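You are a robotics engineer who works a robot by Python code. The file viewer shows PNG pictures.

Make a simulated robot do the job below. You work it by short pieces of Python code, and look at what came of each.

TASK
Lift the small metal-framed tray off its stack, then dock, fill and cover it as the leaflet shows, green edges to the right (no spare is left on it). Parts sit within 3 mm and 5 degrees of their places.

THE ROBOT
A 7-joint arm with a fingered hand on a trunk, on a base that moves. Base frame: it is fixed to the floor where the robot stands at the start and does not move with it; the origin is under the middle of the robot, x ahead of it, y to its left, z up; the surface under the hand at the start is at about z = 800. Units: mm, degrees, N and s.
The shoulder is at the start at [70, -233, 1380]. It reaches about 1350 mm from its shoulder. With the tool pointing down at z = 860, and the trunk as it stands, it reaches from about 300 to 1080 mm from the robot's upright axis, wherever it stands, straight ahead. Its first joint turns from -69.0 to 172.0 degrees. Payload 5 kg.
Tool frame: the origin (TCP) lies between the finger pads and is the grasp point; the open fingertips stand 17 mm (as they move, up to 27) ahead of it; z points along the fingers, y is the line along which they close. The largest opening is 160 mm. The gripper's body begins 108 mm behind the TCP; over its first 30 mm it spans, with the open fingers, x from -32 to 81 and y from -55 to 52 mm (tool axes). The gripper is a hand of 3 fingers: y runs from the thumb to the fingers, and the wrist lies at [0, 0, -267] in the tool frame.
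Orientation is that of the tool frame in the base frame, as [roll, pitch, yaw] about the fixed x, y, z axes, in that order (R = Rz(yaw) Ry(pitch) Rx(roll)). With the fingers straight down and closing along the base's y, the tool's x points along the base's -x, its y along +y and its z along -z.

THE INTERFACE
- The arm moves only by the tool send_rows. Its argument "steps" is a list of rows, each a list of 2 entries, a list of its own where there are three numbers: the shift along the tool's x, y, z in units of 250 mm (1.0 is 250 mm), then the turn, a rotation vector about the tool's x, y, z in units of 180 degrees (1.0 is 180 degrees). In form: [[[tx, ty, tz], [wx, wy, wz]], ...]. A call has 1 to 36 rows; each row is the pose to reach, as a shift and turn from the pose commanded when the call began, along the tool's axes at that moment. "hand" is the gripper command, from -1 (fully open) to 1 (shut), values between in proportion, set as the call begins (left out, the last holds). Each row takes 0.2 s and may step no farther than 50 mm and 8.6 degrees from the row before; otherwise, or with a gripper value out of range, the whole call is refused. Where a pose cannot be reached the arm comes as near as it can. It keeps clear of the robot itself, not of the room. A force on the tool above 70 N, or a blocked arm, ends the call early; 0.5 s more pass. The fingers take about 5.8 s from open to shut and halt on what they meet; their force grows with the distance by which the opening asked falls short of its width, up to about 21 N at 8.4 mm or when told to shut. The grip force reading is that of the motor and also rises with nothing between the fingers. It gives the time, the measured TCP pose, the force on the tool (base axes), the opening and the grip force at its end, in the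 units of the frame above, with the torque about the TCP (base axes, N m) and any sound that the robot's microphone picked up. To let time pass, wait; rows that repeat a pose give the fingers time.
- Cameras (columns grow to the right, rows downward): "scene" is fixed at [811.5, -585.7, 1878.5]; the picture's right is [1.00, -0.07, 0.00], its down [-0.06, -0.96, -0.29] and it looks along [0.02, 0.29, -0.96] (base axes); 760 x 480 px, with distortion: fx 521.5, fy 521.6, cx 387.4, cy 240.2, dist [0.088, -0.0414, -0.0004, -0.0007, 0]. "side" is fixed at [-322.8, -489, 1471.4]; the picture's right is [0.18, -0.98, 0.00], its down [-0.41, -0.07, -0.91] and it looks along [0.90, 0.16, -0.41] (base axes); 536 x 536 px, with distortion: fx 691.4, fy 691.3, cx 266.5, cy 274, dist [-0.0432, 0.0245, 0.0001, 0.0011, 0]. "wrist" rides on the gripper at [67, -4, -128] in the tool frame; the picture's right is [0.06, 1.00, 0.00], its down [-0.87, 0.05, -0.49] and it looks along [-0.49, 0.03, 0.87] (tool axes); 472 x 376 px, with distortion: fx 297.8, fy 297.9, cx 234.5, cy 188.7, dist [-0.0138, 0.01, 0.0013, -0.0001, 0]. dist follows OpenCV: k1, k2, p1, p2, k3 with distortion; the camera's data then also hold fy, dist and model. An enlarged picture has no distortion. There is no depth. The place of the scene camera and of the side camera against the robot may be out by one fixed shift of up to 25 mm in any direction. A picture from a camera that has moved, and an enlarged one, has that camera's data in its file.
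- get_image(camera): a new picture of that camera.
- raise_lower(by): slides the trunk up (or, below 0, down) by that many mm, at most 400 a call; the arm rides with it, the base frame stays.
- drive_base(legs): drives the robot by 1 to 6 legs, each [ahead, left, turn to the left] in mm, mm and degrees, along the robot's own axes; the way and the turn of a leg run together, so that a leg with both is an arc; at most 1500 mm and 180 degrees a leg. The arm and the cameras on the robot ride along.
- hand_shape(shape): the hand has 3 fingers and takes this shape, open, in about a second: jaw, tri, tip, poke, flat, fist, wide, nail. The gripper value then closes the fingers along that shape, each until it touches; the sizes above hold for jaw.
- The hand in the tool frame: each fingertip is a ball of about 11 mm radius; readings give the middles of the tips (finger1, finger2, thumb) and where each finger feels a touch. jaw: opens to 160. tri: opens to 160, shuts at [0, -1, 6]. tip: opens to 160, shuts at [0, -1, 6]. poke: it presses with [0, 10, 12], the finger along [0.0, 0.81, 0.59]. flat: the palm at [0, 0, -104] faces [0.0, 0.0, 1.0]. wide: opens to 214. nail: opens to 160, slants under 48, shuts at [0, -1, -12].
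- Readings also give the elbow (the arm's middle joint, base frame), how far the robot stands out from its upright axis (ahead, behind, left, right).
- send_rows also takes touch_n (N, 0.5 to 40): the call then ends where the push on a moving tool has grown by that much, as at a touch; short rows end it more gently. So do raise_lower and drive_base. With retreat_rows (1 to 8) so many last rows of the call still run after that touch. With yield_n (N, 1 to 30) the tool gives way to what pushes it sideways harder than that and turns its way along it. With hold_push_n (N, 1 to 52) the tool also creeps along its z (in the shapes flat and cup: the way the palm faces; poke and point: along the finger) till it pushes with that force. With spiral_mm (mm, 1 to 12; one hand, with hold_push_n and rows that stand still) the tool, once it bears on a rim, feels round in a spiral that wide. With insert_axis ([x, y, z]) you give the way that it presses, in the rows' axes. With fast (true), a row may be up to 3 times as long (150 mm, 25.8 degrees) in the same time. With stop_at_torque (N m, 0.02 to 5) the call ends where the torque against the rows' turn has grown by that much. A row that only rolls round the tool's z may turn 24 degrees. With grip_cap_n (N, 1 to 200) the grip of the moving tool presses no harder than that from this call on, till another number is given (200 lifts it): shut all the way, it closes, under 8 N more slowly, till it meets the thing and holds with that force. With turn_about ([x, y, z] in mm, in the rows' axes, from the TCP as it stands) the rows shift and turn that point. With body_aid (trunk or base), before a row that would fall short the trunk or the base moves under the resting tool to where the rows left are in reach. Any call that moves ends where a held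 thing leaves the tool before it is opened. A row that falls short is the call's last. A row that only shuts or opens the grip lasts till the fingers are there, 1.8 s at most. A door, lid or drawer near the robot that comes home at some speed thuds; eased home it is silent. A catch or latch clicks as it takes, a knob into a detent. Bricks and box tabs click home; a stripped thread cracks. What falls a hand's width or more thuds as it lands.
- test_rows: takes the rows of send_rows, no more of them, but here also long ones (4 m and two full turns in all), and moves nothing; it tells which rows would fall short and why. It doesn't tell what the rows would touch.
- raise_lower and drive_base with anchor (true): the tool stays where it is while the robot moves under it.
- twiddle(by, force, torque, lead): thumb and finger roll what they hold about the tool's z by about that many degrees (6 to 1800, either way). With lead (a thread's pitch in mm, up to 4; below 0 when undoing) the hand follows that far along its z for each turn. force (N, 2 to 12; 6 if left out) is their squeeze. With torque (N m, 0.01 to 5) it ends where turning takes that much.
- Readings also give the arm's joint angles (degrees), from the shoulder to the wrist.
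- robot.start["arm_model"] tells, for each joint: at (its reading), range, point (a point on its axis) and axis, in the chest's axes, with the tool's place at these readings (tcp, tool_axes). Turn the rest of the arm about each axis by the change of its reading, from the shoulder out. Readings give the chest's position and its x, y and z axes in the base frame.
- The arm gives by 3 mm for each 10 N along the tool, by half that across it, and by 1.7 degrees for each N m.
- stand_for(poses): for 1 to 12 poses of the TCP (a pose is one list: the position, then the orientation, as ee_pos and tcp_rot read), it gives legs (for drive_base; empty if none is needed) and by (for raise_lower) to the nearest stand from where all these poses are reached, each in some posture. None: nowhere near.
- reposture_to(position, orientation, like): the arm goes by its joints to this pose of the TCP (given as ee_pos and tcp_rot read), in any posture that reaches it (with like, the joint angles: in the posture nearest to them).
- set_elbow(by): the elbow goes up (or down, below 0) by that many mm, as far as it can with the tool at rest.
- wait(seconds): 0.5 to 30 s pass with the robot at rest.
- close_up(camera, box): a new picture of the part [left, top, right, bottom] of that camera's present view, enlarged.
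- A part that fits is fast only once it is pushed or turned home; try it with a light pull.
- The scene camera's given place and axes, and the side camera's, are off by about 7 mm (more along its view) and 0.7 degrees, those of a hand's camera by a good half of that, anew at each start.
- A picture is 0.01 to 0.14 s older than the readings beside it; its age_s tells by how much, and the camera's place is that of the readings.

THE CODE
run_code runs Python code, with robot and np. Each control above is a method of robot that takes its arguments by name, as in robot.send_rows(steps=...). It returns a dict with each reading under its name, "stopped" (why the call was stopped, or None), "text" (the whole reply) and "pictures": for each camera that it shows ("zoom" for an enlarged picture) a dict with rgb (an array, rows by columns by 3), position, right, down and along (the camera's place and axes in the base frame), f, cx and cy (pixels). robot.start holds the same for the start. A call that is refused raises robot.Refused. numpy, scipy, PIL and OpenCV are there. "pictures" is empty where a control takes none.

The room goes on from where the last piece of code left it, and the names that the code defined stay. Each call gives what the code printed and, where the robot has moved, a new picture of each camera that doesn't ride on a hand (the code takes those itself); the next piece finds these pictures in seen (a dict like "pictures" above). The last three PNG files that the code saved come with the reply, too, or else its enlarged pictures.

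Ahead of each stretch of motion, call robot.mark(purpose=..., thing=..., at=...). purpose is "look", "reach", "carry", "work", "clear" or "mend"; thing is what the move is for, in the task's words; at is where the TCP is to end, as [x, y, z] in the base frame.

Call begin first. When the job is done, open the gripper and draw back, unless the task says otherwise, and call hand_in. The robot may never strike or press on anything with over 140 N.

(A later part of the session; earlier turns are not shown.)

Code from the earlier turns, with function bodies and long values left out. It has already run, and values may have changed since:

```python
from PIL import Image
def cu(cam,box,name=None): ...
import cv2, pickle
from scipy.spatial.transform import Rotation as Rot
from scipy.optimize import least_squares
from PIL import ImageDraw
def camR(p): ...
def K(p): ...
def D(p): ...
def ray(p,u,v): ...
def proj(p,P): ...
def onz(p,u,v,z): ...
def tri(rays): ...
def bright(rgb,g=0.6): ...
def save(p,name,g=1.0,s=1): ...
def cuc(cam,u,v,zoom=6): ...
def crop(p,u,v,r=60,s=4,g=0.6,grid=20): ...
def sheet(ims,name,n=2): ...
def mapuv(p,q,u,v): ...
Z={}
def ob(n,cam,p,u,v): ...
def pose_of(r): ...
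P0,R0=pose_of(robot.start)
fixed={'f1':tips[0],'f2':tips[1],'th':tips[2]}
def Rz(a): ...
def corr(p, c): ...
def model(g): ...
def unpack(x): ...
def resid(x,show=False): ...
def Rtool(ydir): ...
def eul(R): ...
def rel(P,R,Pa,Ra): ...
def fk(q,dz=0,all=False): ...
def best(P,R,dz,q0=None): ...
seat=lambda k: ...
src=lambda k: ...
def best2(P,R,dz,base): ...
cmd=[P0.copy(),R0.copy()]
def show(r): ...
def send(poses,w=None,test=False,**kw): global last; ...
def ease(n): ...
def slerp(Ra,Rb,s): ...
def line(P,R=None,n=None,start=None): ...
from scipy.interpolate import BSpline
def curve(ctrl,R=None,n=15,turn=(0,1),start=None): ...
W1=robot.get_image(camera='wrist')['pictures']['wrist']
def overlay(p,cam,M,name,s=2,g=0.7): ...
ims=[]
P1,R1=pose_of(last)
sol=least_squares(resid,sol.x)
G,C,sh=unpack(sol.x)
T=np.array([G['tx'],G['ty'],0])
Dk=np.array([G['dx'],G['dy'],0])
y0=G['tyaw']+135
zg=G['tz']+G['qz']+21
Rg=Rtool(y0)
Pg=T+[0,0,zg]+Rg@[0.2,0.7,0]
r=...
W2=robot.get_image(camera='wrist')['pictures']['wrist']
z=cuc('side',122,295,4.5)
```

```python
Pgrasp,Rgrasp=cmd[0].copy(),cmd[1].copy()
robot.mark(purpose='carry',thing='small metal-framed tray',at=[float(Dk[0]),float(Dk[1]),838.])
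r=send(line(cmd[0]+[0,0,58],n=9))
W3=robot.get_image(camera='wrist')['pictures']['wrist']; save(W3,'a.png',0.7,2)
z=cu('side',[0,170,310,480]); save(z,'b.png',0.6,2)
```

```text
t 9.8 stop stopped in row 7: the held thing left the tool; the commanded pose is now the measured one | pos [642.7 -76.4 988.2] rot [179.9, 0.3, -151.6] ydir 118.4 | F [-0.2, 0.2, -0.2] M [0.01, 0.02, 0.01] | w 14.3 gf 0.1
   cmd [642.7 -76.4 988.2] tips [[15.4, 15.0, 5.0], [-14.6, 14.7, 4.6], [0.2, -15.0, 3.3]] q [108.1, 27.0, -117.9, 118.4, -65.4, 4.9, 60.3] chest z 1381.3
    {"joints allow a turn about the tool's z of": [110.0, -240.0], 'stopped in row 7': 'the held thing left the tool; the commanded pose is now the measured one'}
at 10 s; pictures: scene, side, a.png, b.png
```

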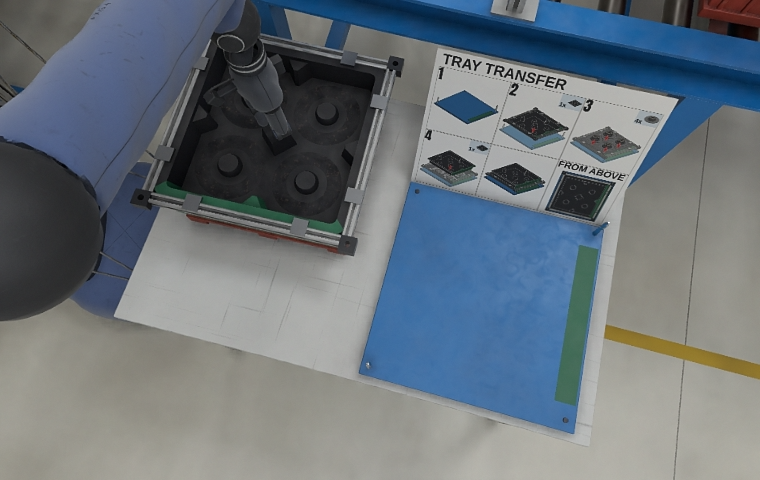

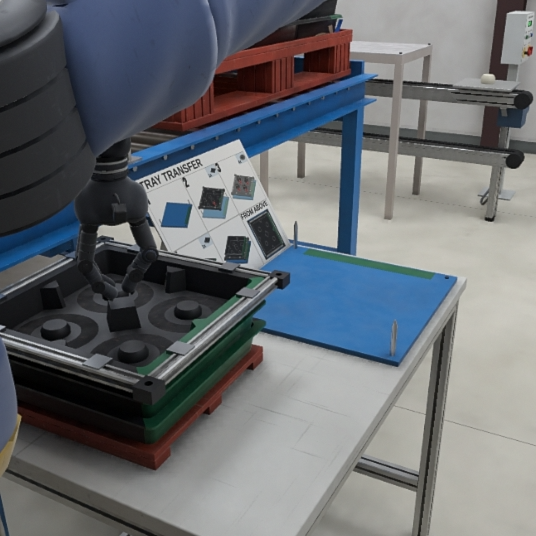

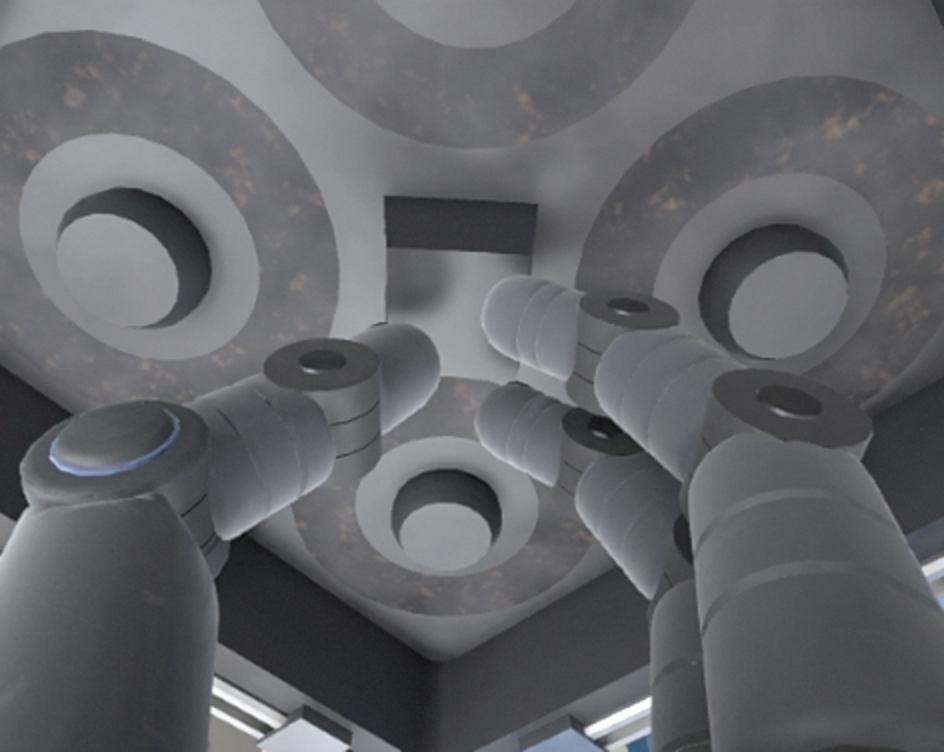

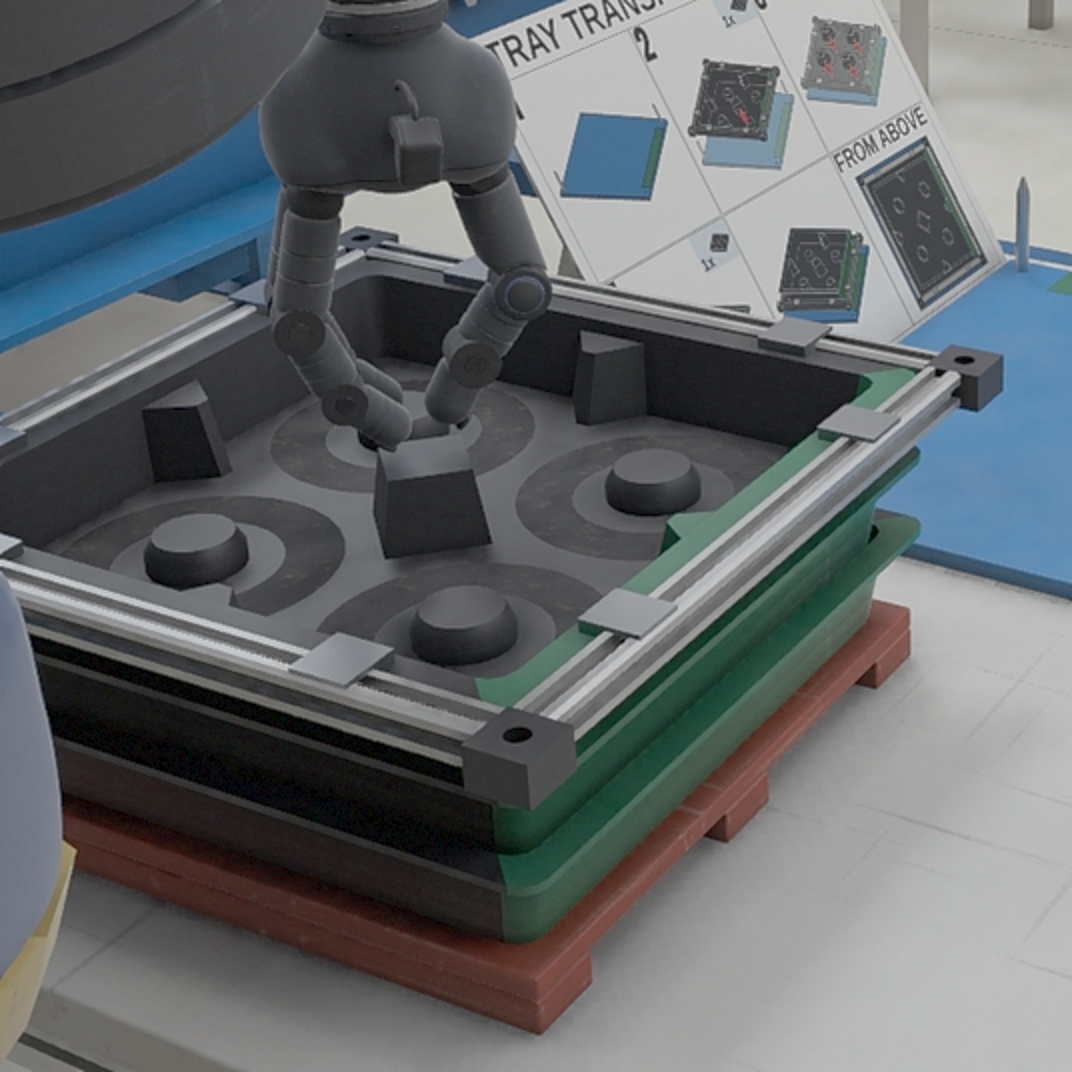

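```python
print(last['text'])
def shift(a,b,u,v,r=50):
    A=cv2.cvtColor(a['rgb'],cv2.COLOR_RGB2GRAY).astype(np.float32);B=cv2.cvtColor(b['rgb'],cv2.COLOR_RGB2GRAY).astype(np.float32)
    u=int(u);v=int(v);m=cv2.matchTemplate(B,A[v-r:v+r,u-r:u+r],cv2.TM_CCOEFF_NORMED);_,s,_,(x,y)=cv2.minMaxLoc(m)
    f=lambda a,b,c:(a-c)/(2*(a-2*b+c))
    return np.array([x+f(*m[y,x-1:x+2])-(u-r),y+f(*m[y-1:y+2,x])-(v-r),s])
for n,(u,v) in dict(hNE=(396,66),hSW=(143,198),hSE=(348,245)).items():
    print('scene',n,shift(Z['sc_'+n],cuc('scene',u,v),375,232))
for n,(u,v) in dict(hSW=(150,383),hSE=(280,275)).items():
    print('side',n,shift(Z['sd_'+n],cuc('side',u,v),262,265))
```

```text
time_s: 9.8
ee_pos: [642.7, -76.4, 988.2]
tcp_rot: [179.9, 0.3, -151.6]
wrist_force: [-0.2, 0.2, -0.2]
torque: [0.01, 0.02, 0.01]
gripper_width: 14.3
gripper_force: 0.1
shape: jaw
fingertips: [[15.4, 15.0, 5.0], [-14.6, 14.7, 4.6], [0.2, -15.0, 3.3]]
joint angles: [108.1, 27.0, -117.9, 118.4, -65.4, 4.9, 60.3]
elbow: [564.0, -460.7, 1523.0]
joints allow a turn about the tool's z of: [110.0, -240.0]
trunk travel left (down, up): [-771.0, 169.0]
robot x, y, heading: [0.2, -0.3, 0.2]
stands out: [692.0, 280.0, 280.0, 555.0]
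chest position: [5.6, -4.0, 1381.3]
chest axes: [[1.0, 0.0, -0.0047], [0.0, 1.0, 0.003], [0.0047, -0.003, 1.0]]
stopped in row 7: the held thing left the tool; the commanded pose is now the measured one
scene hNE [-2.01 -0.09  1.  ]
scene hSW [-2.73 -1.36  0.99]
scene hSE [-3.21 -0.41  0.96]
side hSW [-3.47  1.98  0.97]
side hSE [-1.05  1.23  1.  ]
at 10 s; pictures: 067_zoom.png, 068_zoom.png, 069_zoom.png
```

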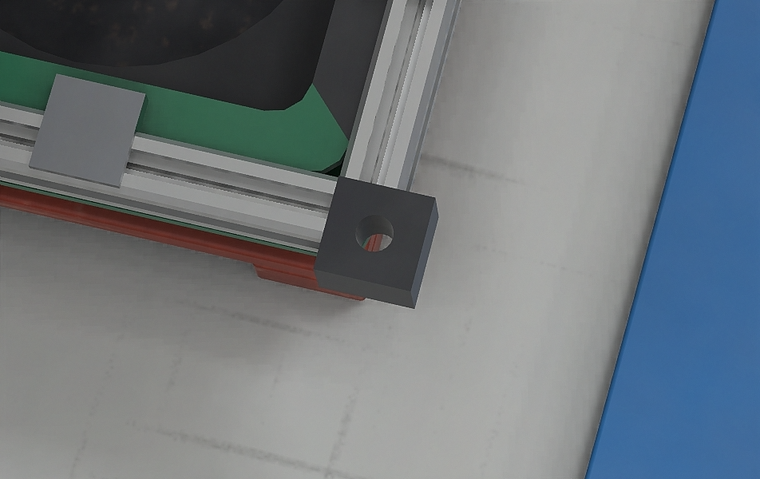

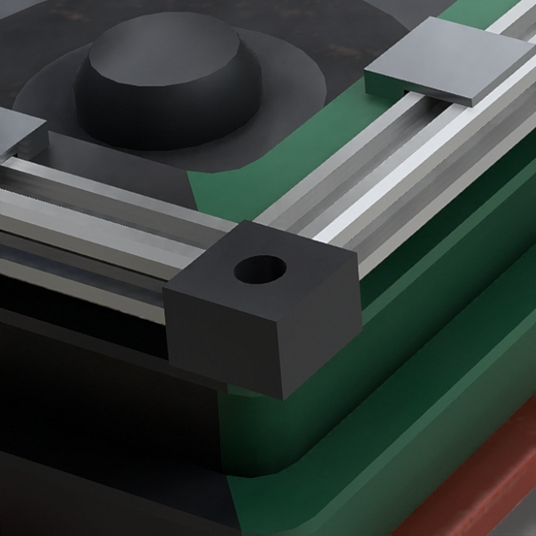

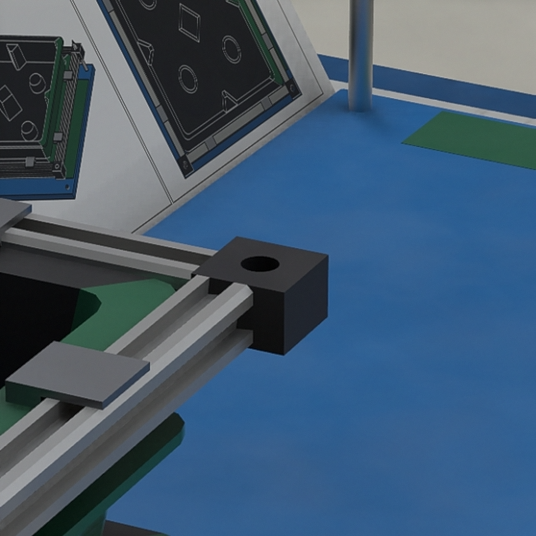

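```python
T2=T+[-0.8,0.3,0]
Pg=T2+[0,0,zg-1.5]+Rg@[0.2,0.7,0]
robot.mark(purpose='mend',thing='small metal-framed tray',at=[float(a) for a in Pg])
cmd[0],cmd[1]=pose_of(last); cmd[1]=slerp(cmd[1],Rg,0.5)
a=line([Pg[0],Pg[1],980],Rg,n=9); b=line(Pg,Rg,n=7,start=a[-1])
r=send(a+b,w=64)
if not r['stopped'] and abs(r['wrist_force'][2])<5:
    r=send([tuple(cmd)]*2,w=0,grip_cap_n=200)
    Wg=cuc('wrist',226,180,2)
    Pgrasp,Rgrasp=cmd[0].copy(),cmd[1].copy()
    for i in range(4):
        p=(cmd[0]+[0,0,2],cmd[1])
        r=send([(cmd[0]+[0,0,1],cmd[1]),p])
        if r['stopped']: break
        W=cuc('wrist',226,180,2); print('   shift',shift(Wg,W,236,110,100))
    save(Wg,'a.png',0.7,2); save(W,'b.png',0.7,2)
    for n,(u,v) in dict(hSW=(150,383),hSE=(280,275)).items():
        print('side',n,shift(Z['sd_'+n],cuc('side',u,v),262,265))
```

```text
t 14.3 stop None | pos [641.9 -78.6 938.5] rot [179.8, 0.3, -151.6] ydir 118.4 | F [0.1, 0.0, 0.9] M [-0.03, 0.03, -0.03] | w 63.1 gf 0.1
   cmd [642.77 -78.85 937.73] tips [[15.4, 42.0, 6.4], [-14.6, 43.2, 6.7], [0.5, -44.0, 4.6]] q [104.2, 26.5, -119.8, 117.0, -63.5, 0.8, 59.2] chest z 1381.6
    {"joints allow a turn about the tool's z of": [110.0, -230.0]}
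t 16.4 stop None | pos [642.1 -78.7 938.3] rot [179.8, 0.1, -151.8] ydir 118.2 | F [0.8, -1.4, 0.3] M [0.01, -0.02, -0.03] | w 41.6 gf 21.4
   cmd [642.77 -78.85 937.73] tips [[15.6, 31.2, 6.5], [-15.5, 30.8, 6.2], [0.2, -32.0, 4.4]] q [104.2, 26.5, -119.8, 117.0, -63.5, 0.8, 59.2] chest z 1381.6
    {'mean force': [0.18, -0.17, -0.04], 'touch': [[15.5, 23.0, 7.1], [-15.6, 23.0, 7.7], [0.4, -24.1, 5.8]], "joints allow a turn about the tool's z of": [110.0, -230.0]}
t 16.9 stop None | pos [642.2 -78.7 938.6] rot [179.8, 0.1, -151.8] ydir 118.2 | F [0.1, -0.3, -7.5] M [0.03, 0.01, 0.0] | w 41.7 gf 20.9
   cmd [642.77 -78.85 939.73] tips [[15.6, 31.2, 6.5], [-15.5, 30.8, 6.2], [0.2, -32.0, 4.4]] q [104.2, 26.5, -119.8, 117.0, -63.5, 0.8, 59.2] chest z 1381.4
    {'touch': [[15.0, 23.0, 7.1], [-14.4, 22.7, 7.4], [-0.1, -24.1, 6.3]], "joints allow a turn about the tool's z of": [110.0, -230.0]}
   shift [ 0.25 -0.7   1.  ]
t 17.8 stop None | pos [642.7 -79.  939.2] rot [179.8, 0.1, -151.8] ydir 118.2 | F [0.4, -0.4, -9.6] M [0.02, 0.01, 0.03] | w 41.2 gf 21.1
   cmd [642.77 -78.85 941.73] tips [[15.6, 31.2, 6.5], [-15.5, 30.8, 6.2], [0.2, -32.0, 4.4]] q [104.2, 26.5, -119.7, 117.1, -63.6, 0.8, 59.3] chest z 1381.5
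    {'touch': [[15.3, 23.0, 6.2], [-15.3, 23.1, 7.1], [0.1, -22.7, 5.9]], "joints allow a turn about the tool's z of": [110.0, -230.0]}
   shift [ 1.08 -1.97  0.99]
t 18.5 stop None | pos [643.2 -78.1 942.1] rot [179.8, 0.1, -151.8] ydir 118.2 | F [0.4, -0.5, -10.7] M [0.02, -0.02, 0.01] | w 40.2 gf 20.7
   cmd [642.77 -78.85 943.73] tips [[15.6, 31.2, 6.5], [-15.5, 30.8, 6.2], [0.2, -32.0, 4.4]] q [104.4, 26.6, -119.5, 117.1, -63.8, 1.1, 59.3] chest z 1381.5
    {'touch': [[15.5, 23.2, 6.7], [-15.6, 23.4, 7.5], [0.0, -23.3, 6.1]], "joints allow a turn about the tool's z of": [110.0, -230.0]}
   shift [ 4.26 -8.27  0.98]
t 19.2 stop None | pos [644.4 -79.  944.6] rot [179.8, 0.1, -151.8] ydir 118.2 | F [-0.6, -0.2, -10.8] M [0.0, 0.03, 0.02] | w 40.1 gf 21.0
   cmd [642.77 -78.85 945.73] tips [[15.4, 29.8, 6.2], [-15.5, 30.8, 6.2], [-0.1, -29.9, 5.0]] q [104.6, 26.6, -119.4, 117.1, -63.9, 1.2, 59.3] chest z 1381.6
    {'touch': [[15.1, 21.9, 6.4], [-14.9, 23.2, 7.2], [-0.2, -22.1, 6.7]], "joints allow a turn about the tool's z of": [110.0, -230.0]}
Traceback (most recent call last):
  File "code19", line 16, in <module>
    W=cuc('wrist',226,180,2); print('   shift',shift(Wg,W,236,110,100))
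                                               ~~~~~^^^^^^^^^^^^^^^^^^
  File "code18", line 7, in shift
    return np.array([x+f(*m[y,x-1:x+2])-(u-r),y+f(*m[y-1:y+2,x])-(v-r),s])
                                                ~^^^^^^^^^^^^^^^
TypeError: shift.<locals>.<lambda>() missing 3 required positional arguments: 'a', 'b', and 'c'
at 19 s; pictures: scene, side, 076_zoom.png, 078_zoom.png, 080_zoom.png
```

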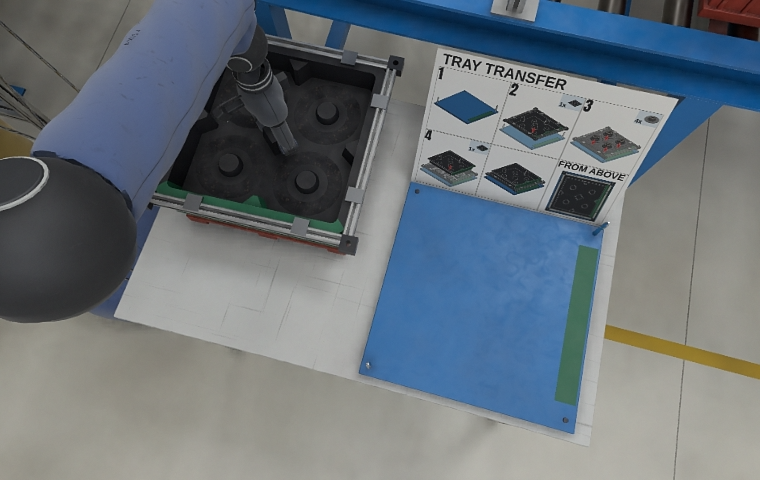

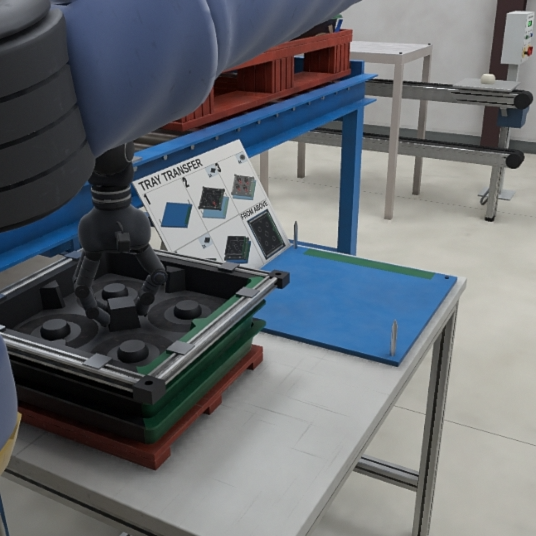

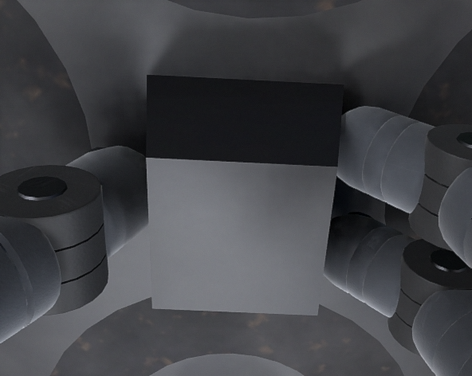

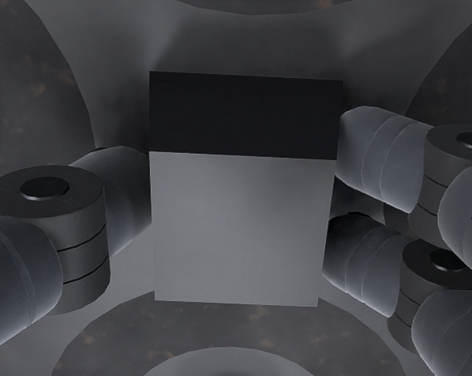

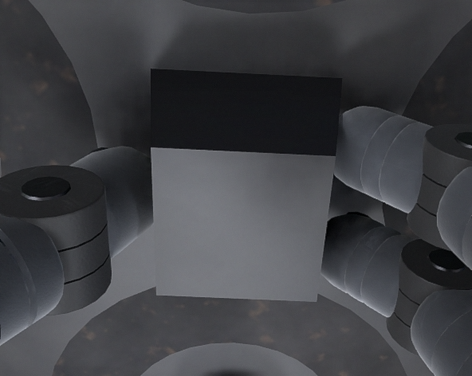

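```python
def holes():
    for n,(u,v) in dict(hNE=(396,66),hSE=(348,245)).items():
        print('scene',n,shift(Z['sc_'+n],cuc('scene',u,v),375,232))
    for n,(u,v) in dict(hSW=(150,383),hSE=(280,275)).items():
        print('side',n,shift(Z['sd_'+n],cuc('side',u,v),262,265))
holes()
z=cuc('side',122,295,5); save(z,'a.png',0.5,2)
z=cuc('side',60,400,4); save(z,'b.png',0.45,2)
z=cuc('side',225,345,4); save(z,'c.png',0.45,2)
```

```text
scene hNE [-0.49 -3.87  0.98]
scene hSE [ 1.66 -4.25  0.97]
side hSW [-2.72 -0.73  0.97]
side hSE [-3.96 -0.76  1.  ]
at 19 s; pictures: a.png, b.png, c.png
```

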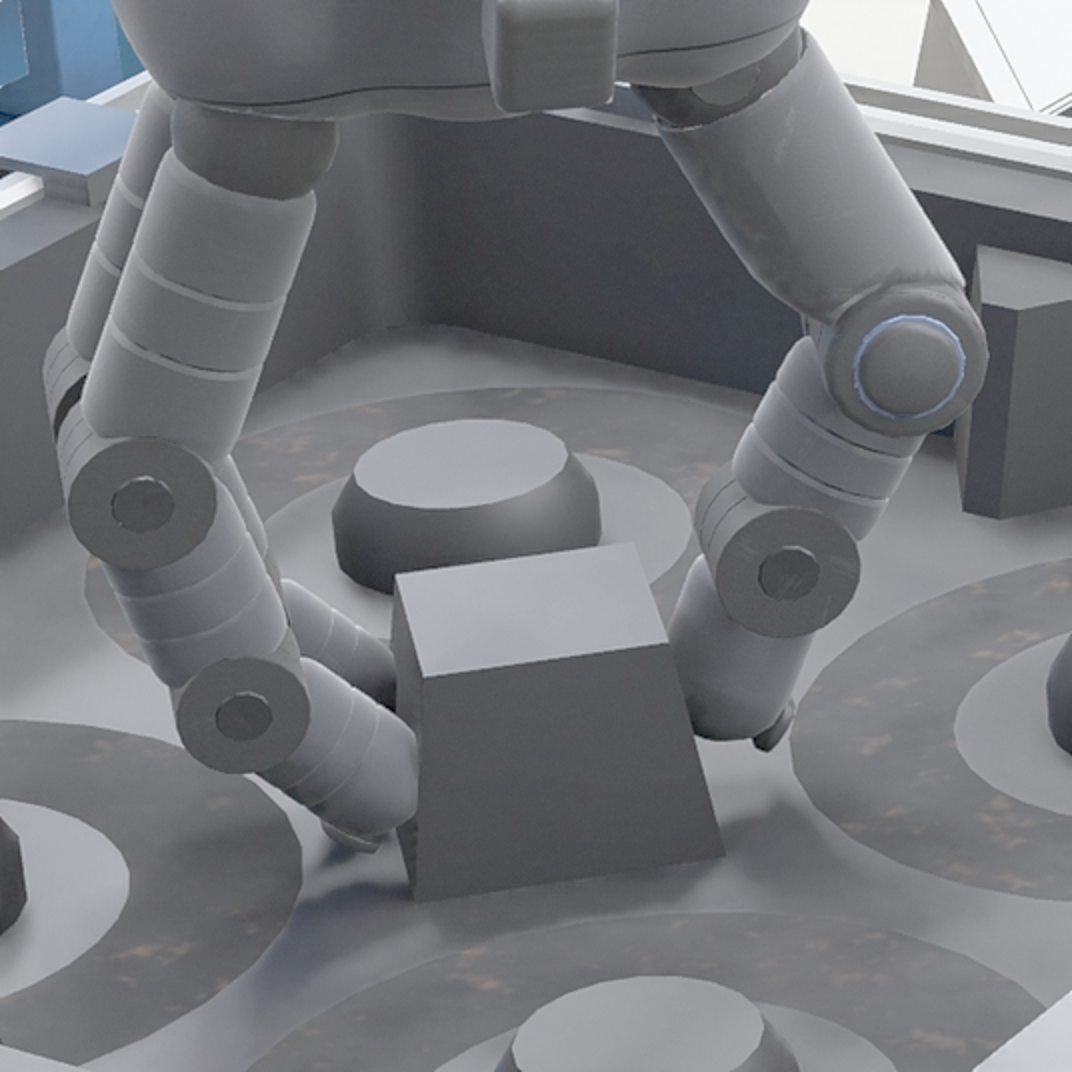

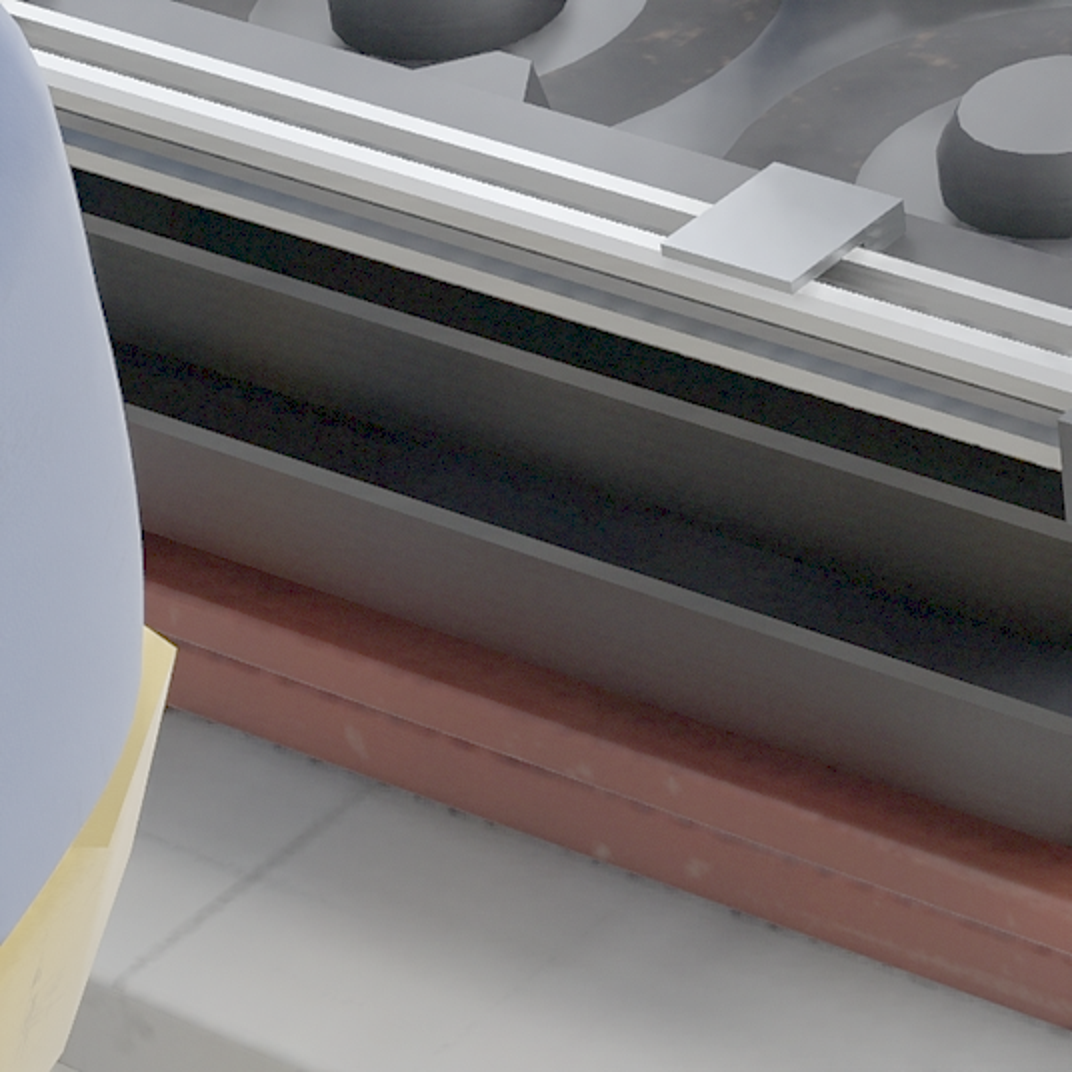

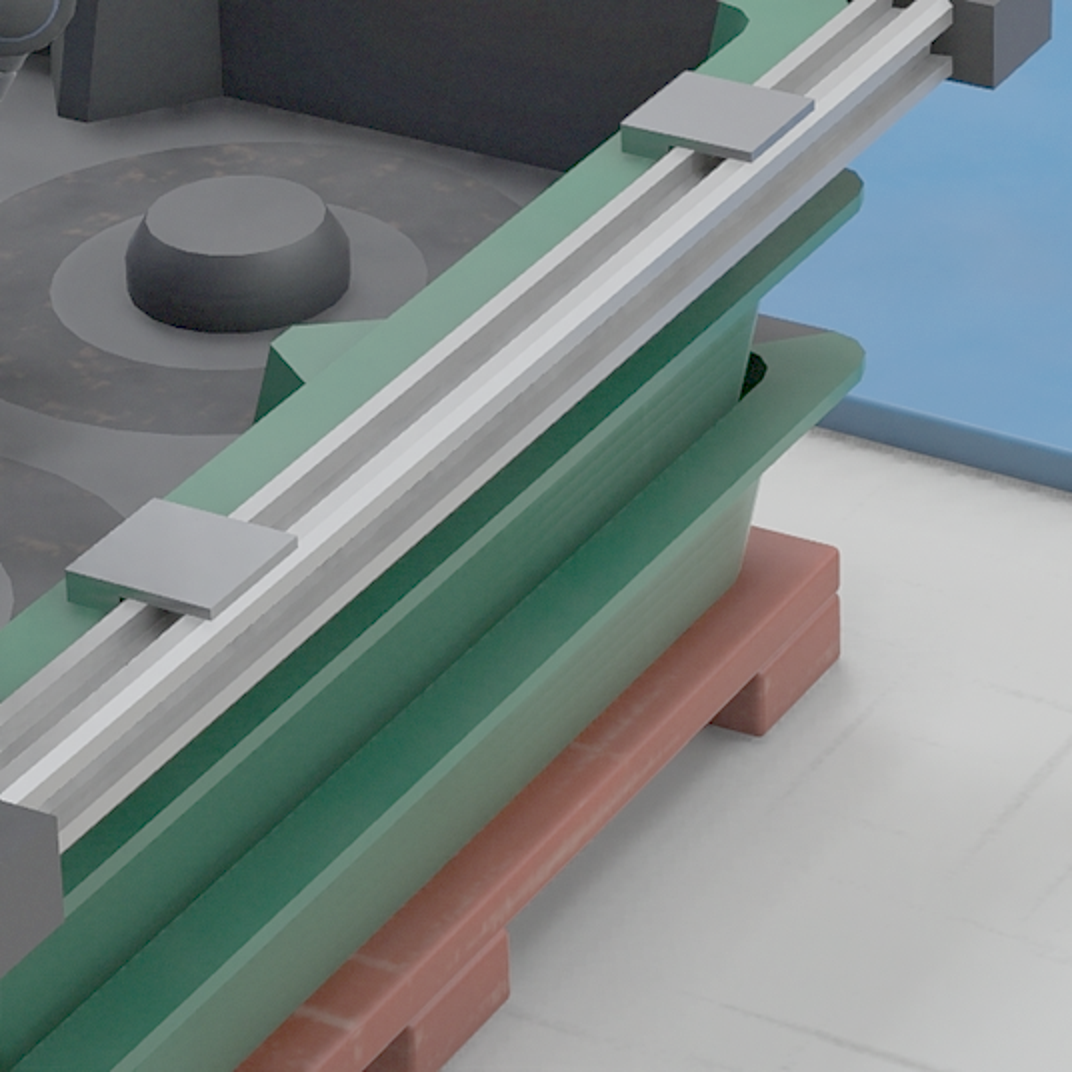

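```python
Wa=cuc('wrist',226,180,2)
r=robot.wait(seconds=1.0); show(r)
W=cuc('wrist',226,180,2); print(shift(Wa,W,236,130,90))
holes()
```

```text
t 20.2 stop None | pos [644.4 -79.  944.7] rot [179.8, 0.1, -151.8] ydir 118.2 | F [0.4, 0.4, -10.4] M [0.04, -0.01, 0.01] | w 40.1 gf 21.3
   cmd [642.77 -78.85 945.73] tips [[15.4, 29.8, 6.2], [-15.5, 30.8, 6.2], [-0.1, -29.9, 5.0]] q [104.6, 26.6, -119.4, 117.1, -63.9, 1.2, 59.3] chest z 1381.5
    {'mean force': [0.03, 0.08, -10.04], 'touch': [[15.8, 22.1, 7.1], [-14.7, 23.6, 6.8], [-0.3, -22.2, 6.0]]}
[-0.   -0.07  1.  ]
scene hNE [-0.44 -3.9   0.99]
scene hSE [ 1.78 -4.28  0.98]
side hSW [-2.49 -0.94  0.98]
side hSE [-4.13 -0.94  1.  ]
at 20 s; pictures: scene, side, 093_zoom.png, 094_zoom.png, 095_zoom.png
```

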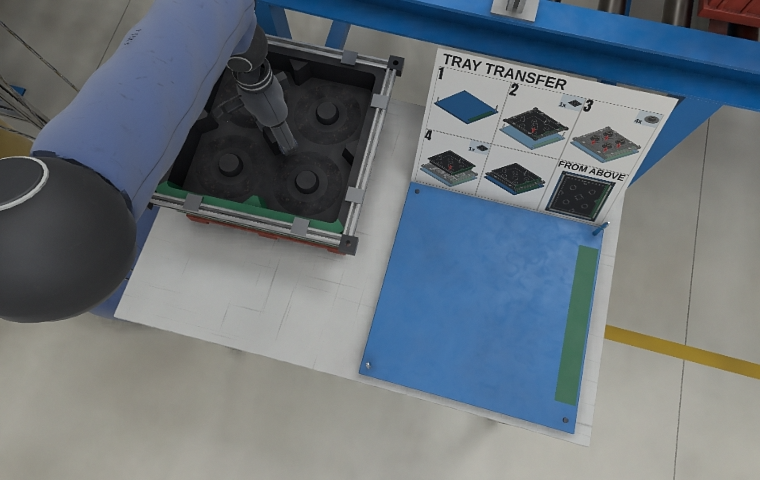

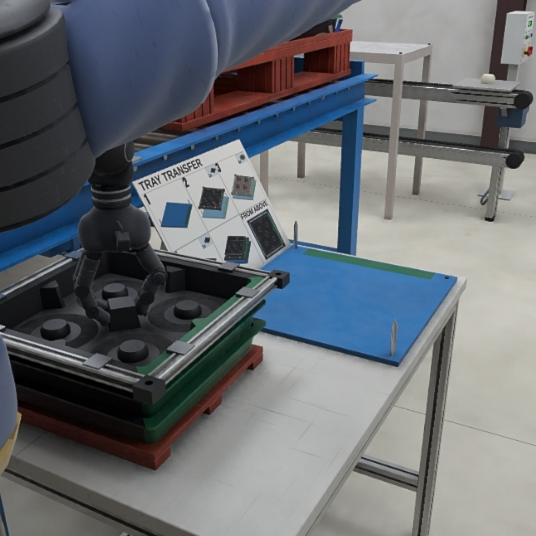

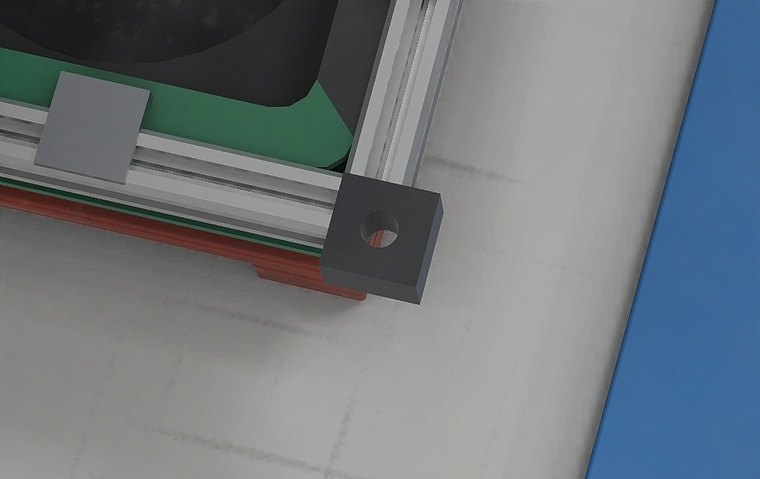

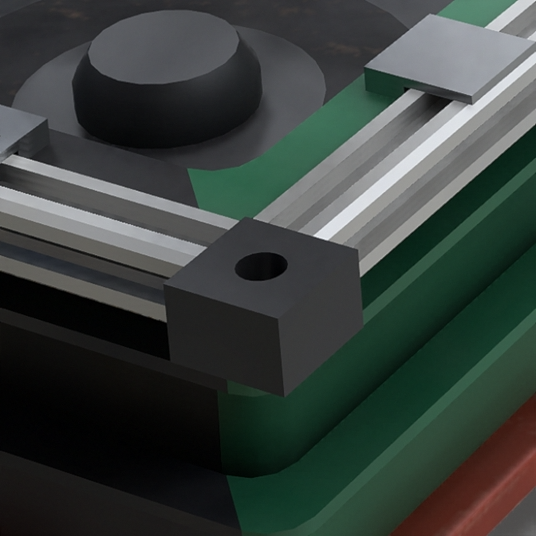

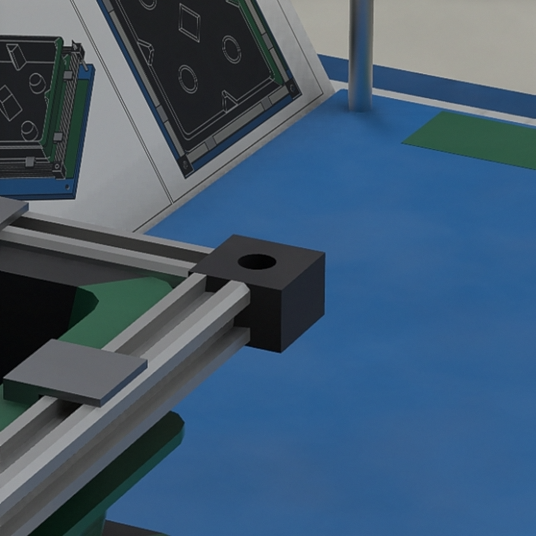

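```python
Wa=cuc('wrist',226,180,2)
p0=cmd[0].copy()
r=send([(p0+[0,0,3*s],cmd[1]) for s in list(np.arange(1,11)/10)+[1,1,1]])
W=cuc('wrist',226,180,2); print(shift(Wa,W,236,130,90))
holes()
save(W,'a.png',0.7)
```

```text
t 22.9 stop None | pos [643.4 -77.4 946.6] rot [179.8, 0.2, -151.8] ydir 118.2 | F [1.5, -0.1, -9.9] M [0.03, 0.02, 0.0] | w 39.7 gf 20.9
   cmd [642.77 -78.85 948.73] tips [[15.4, 29.8, 6.2], [-15.0, 29.5, 5.7], [-0.1, -29.9, 5.0]] q [104.7, 26.7, -119.3, 117.2, -64.0, 1.4, 59.3] chest z 1381.5
    {'mean force': [0.32, 0.01, -10.33], 'touch': [[14.4, 21.8, 6.5], [-14.7, 22.9, 7.9], [0.0, -21.7, 5.8]], "joints allow a turn about the tool's z of": [110.0, -230.0]}
[ 0.3  -3.65  1.  ]
scene hNE [ 0.89 -1.68  0.99]
scene hSE [ 2.73 -1.86  0.98]
side hSW [ 1.09 -1.34  0.97]
side hSE [-1.28 -1.11  1.  ]
at 23 s; pictures: scene, side, a.png
```

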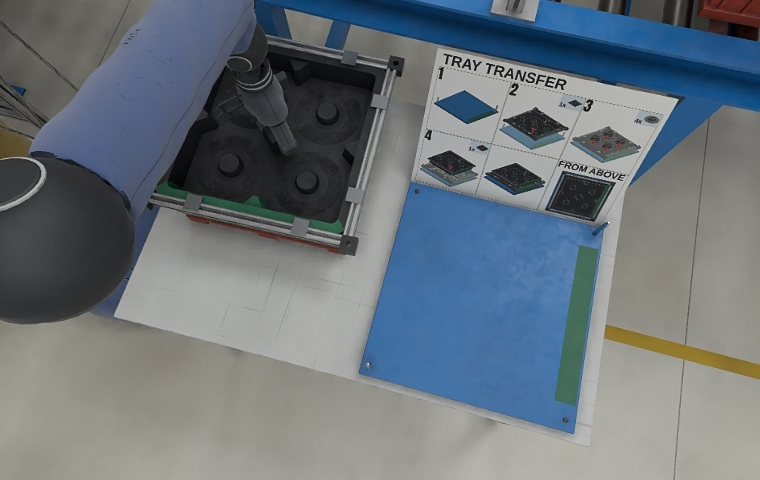

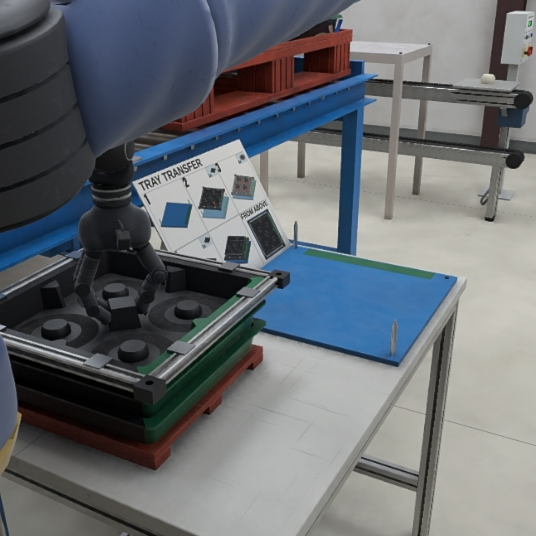

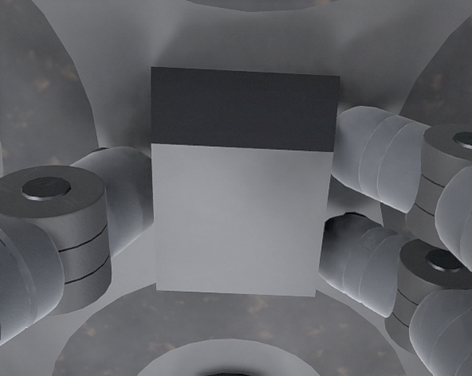

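```python
p0=cmd[0].copy()
r=send(line(p0+[0,0,-14],n=6)+[(p0+[0,0,-14],cmd[1])]*3)
W=cuc('wrist',226,180,2); print(shift(Wg,W,236,130,90))
save(W,'a.png',0.7)
```

```text
t 24.8 stop None | pos [644.7 -79.2 944.2] rot [179.7, 0.3, -151.8] ydir 118.2 | F [-3.0, -0.7, 21.8] M [0.04, 0.05, -0.02] | w 41.2 gf 21.0
   cmd [642.77 -78.85 934.73] tips [[15.4, 29.8, 6.2], [-15.0, 29.5, 5.7], [0.2, -31.5, 4.1]] q [104.2, 26.8, -119.2, 116.8, -63.9, 1.2, 58.8] chest z 1382.3
    {'mean force': [-2.59, -1.03, 21.67], 'touch': [[15.3, 22.7, 6.7], [-15.3, 23.1, 6.9], [-0.3, -22.3, 5.0]], "joints allow a turn about the tool's z of": [110.0, -230.0]}
[  7.07 -12.7    0.99]
at 25 s; pictures: scene, side, a.png
```

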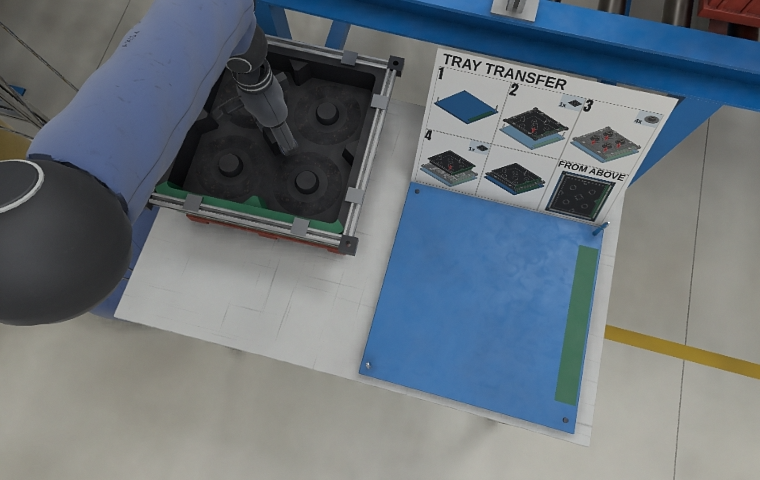

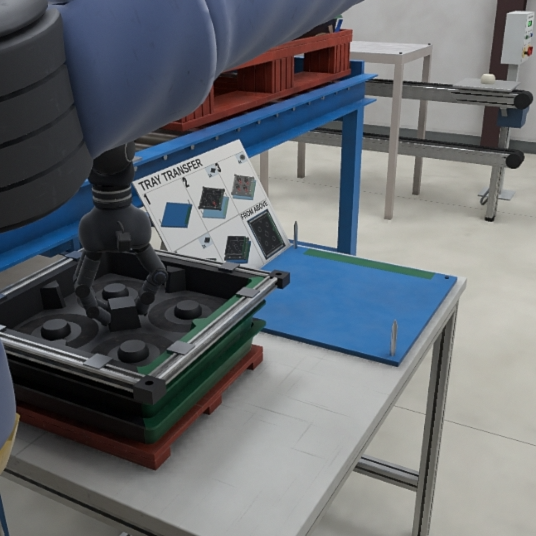

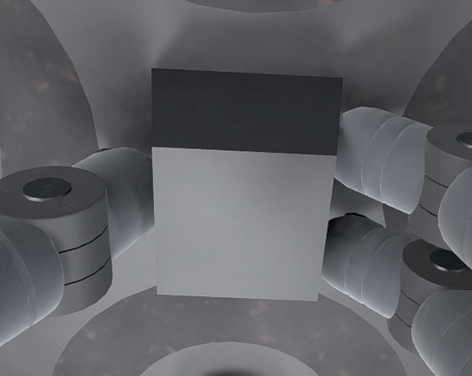

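```python
p0=cmd[0].copy()
r=send(line(p0+[0,0,-5.5],n=4)+[(p0+[0,0,-5.5],cmd[1])]*3)
W=cuc('wrist',226,180,2); print(shift(Wg,W,236,130,90))
zm=r['ee_pos'][2]
p1=np.array([p0[0],p0[1],zm+5])
r=send(line(p1,n=10)+[(p1,cmd[1])]*3)
W=cuc('wrist',226,180,2); print(shift(Wg,W,236,130,90))
holes()
save(W,'a.png',0.7)
```

```text
t 26.3 stop None | pos [643.7 -78.3 943. ] rot [179.8, 0.3, -151.7] ydir 118.3 | F [-0.8, -2.0, 32.9] M [-0.03, 0.04, -0.04] | w 42.7 gf 21.0
   cmd [642.77 -78.85 929.23] tips [[14.7, 30.6, 5.2], [-15.0, 29.5, 5.7], [0.2, -31.5, 4.1]] q [104.1, 26.7, -119.2, 116.7, -64.0, 1.0, 58.7] chest z 1381.6
    {'mean force': [-1.49, -1.93, 33.67], 'touch': [[14.3, 21.9, 5.6], [-15.2, 23.4, 6.6], [0.6, -23.1, 5.5]], "joints allow a turn about the tool's z of": [110.0, -230.0]}
[  5.22 -10.17   0.99]
t 29.0 stop None | pos [644.6 -78.4 947.1] rot [179.7, 0.2, -151.7] ydir 118.3 | F [-0.4, -0.9, -10.1] M [0.02, -0.01, 0.02] | w 39.9 gf 20.8
   cmd [642.77 -78.85 948.  ] tips [[15.0, 29.7, 6.0], [-15.0, 29.5, 5.7], [0.2, -31.5, 4.1]] q [104.9, 26.6, -119.3, 117.3, -64.0, 1.5, 59.5] chest z 1381.0
    {'mean force': [0.12, -0.11, -10.32], 'touch': [[15.3, 22.3, 6.6], [-15.3, 22.4, 8.2], [-0.1, -21.1, 6.3]], "joints allow a turn about the tool's z of": [110.0, -230.0]}
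[  6.94 -17.3    0.98]
scene hNE [-2.73 -4.79  0.99]
scene hSE [ 0.12 -5.2   0.98]
side hSW [-3.77  0.29  0.97]
side hSE [-5.74 -0.18  1.  ]
at 29 s; pictures: scene, side, a.png
```

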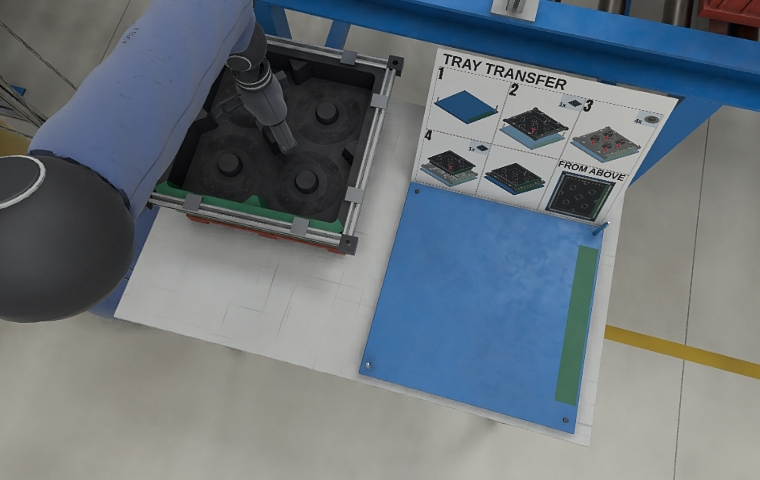

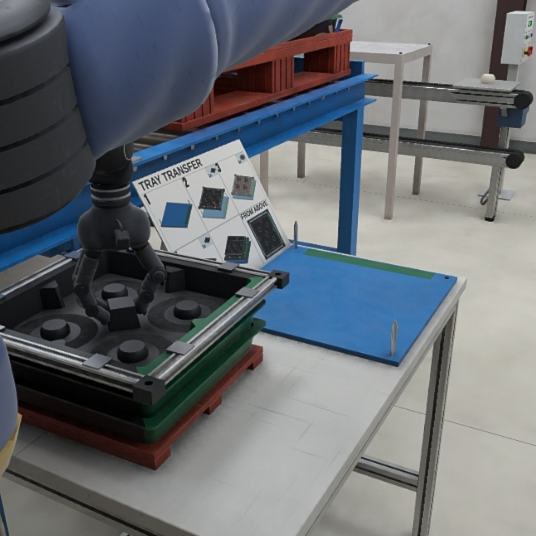

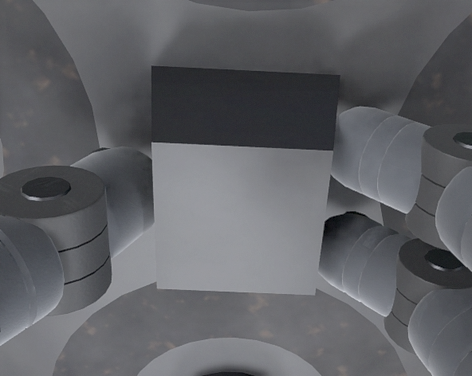

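```python
Pn,Rn=pose_of(last)
Mx={f't{i}':Pn+Rn@np.array(t) for i,t in enumerate(last['fingertips'])}
Mx.update({f'c{i}':Pn+Rn@np.array(t) for i,t in enumerate(last['touch'])})
zs=cuc('side',122,290,5); overlay(zs,'side',Mx,'a.png',2,0.5)
z=cuc('wrist',290,190,3); overlay(z,'wrist',Mx,'b.png',2,0.6)
z=cuc('wrist',160,190,3); overlay(z,'wrist',Mx,'c.png',2,0.6)
```

```text
at 29 s; pictures: a.png, b.png, c.png
```

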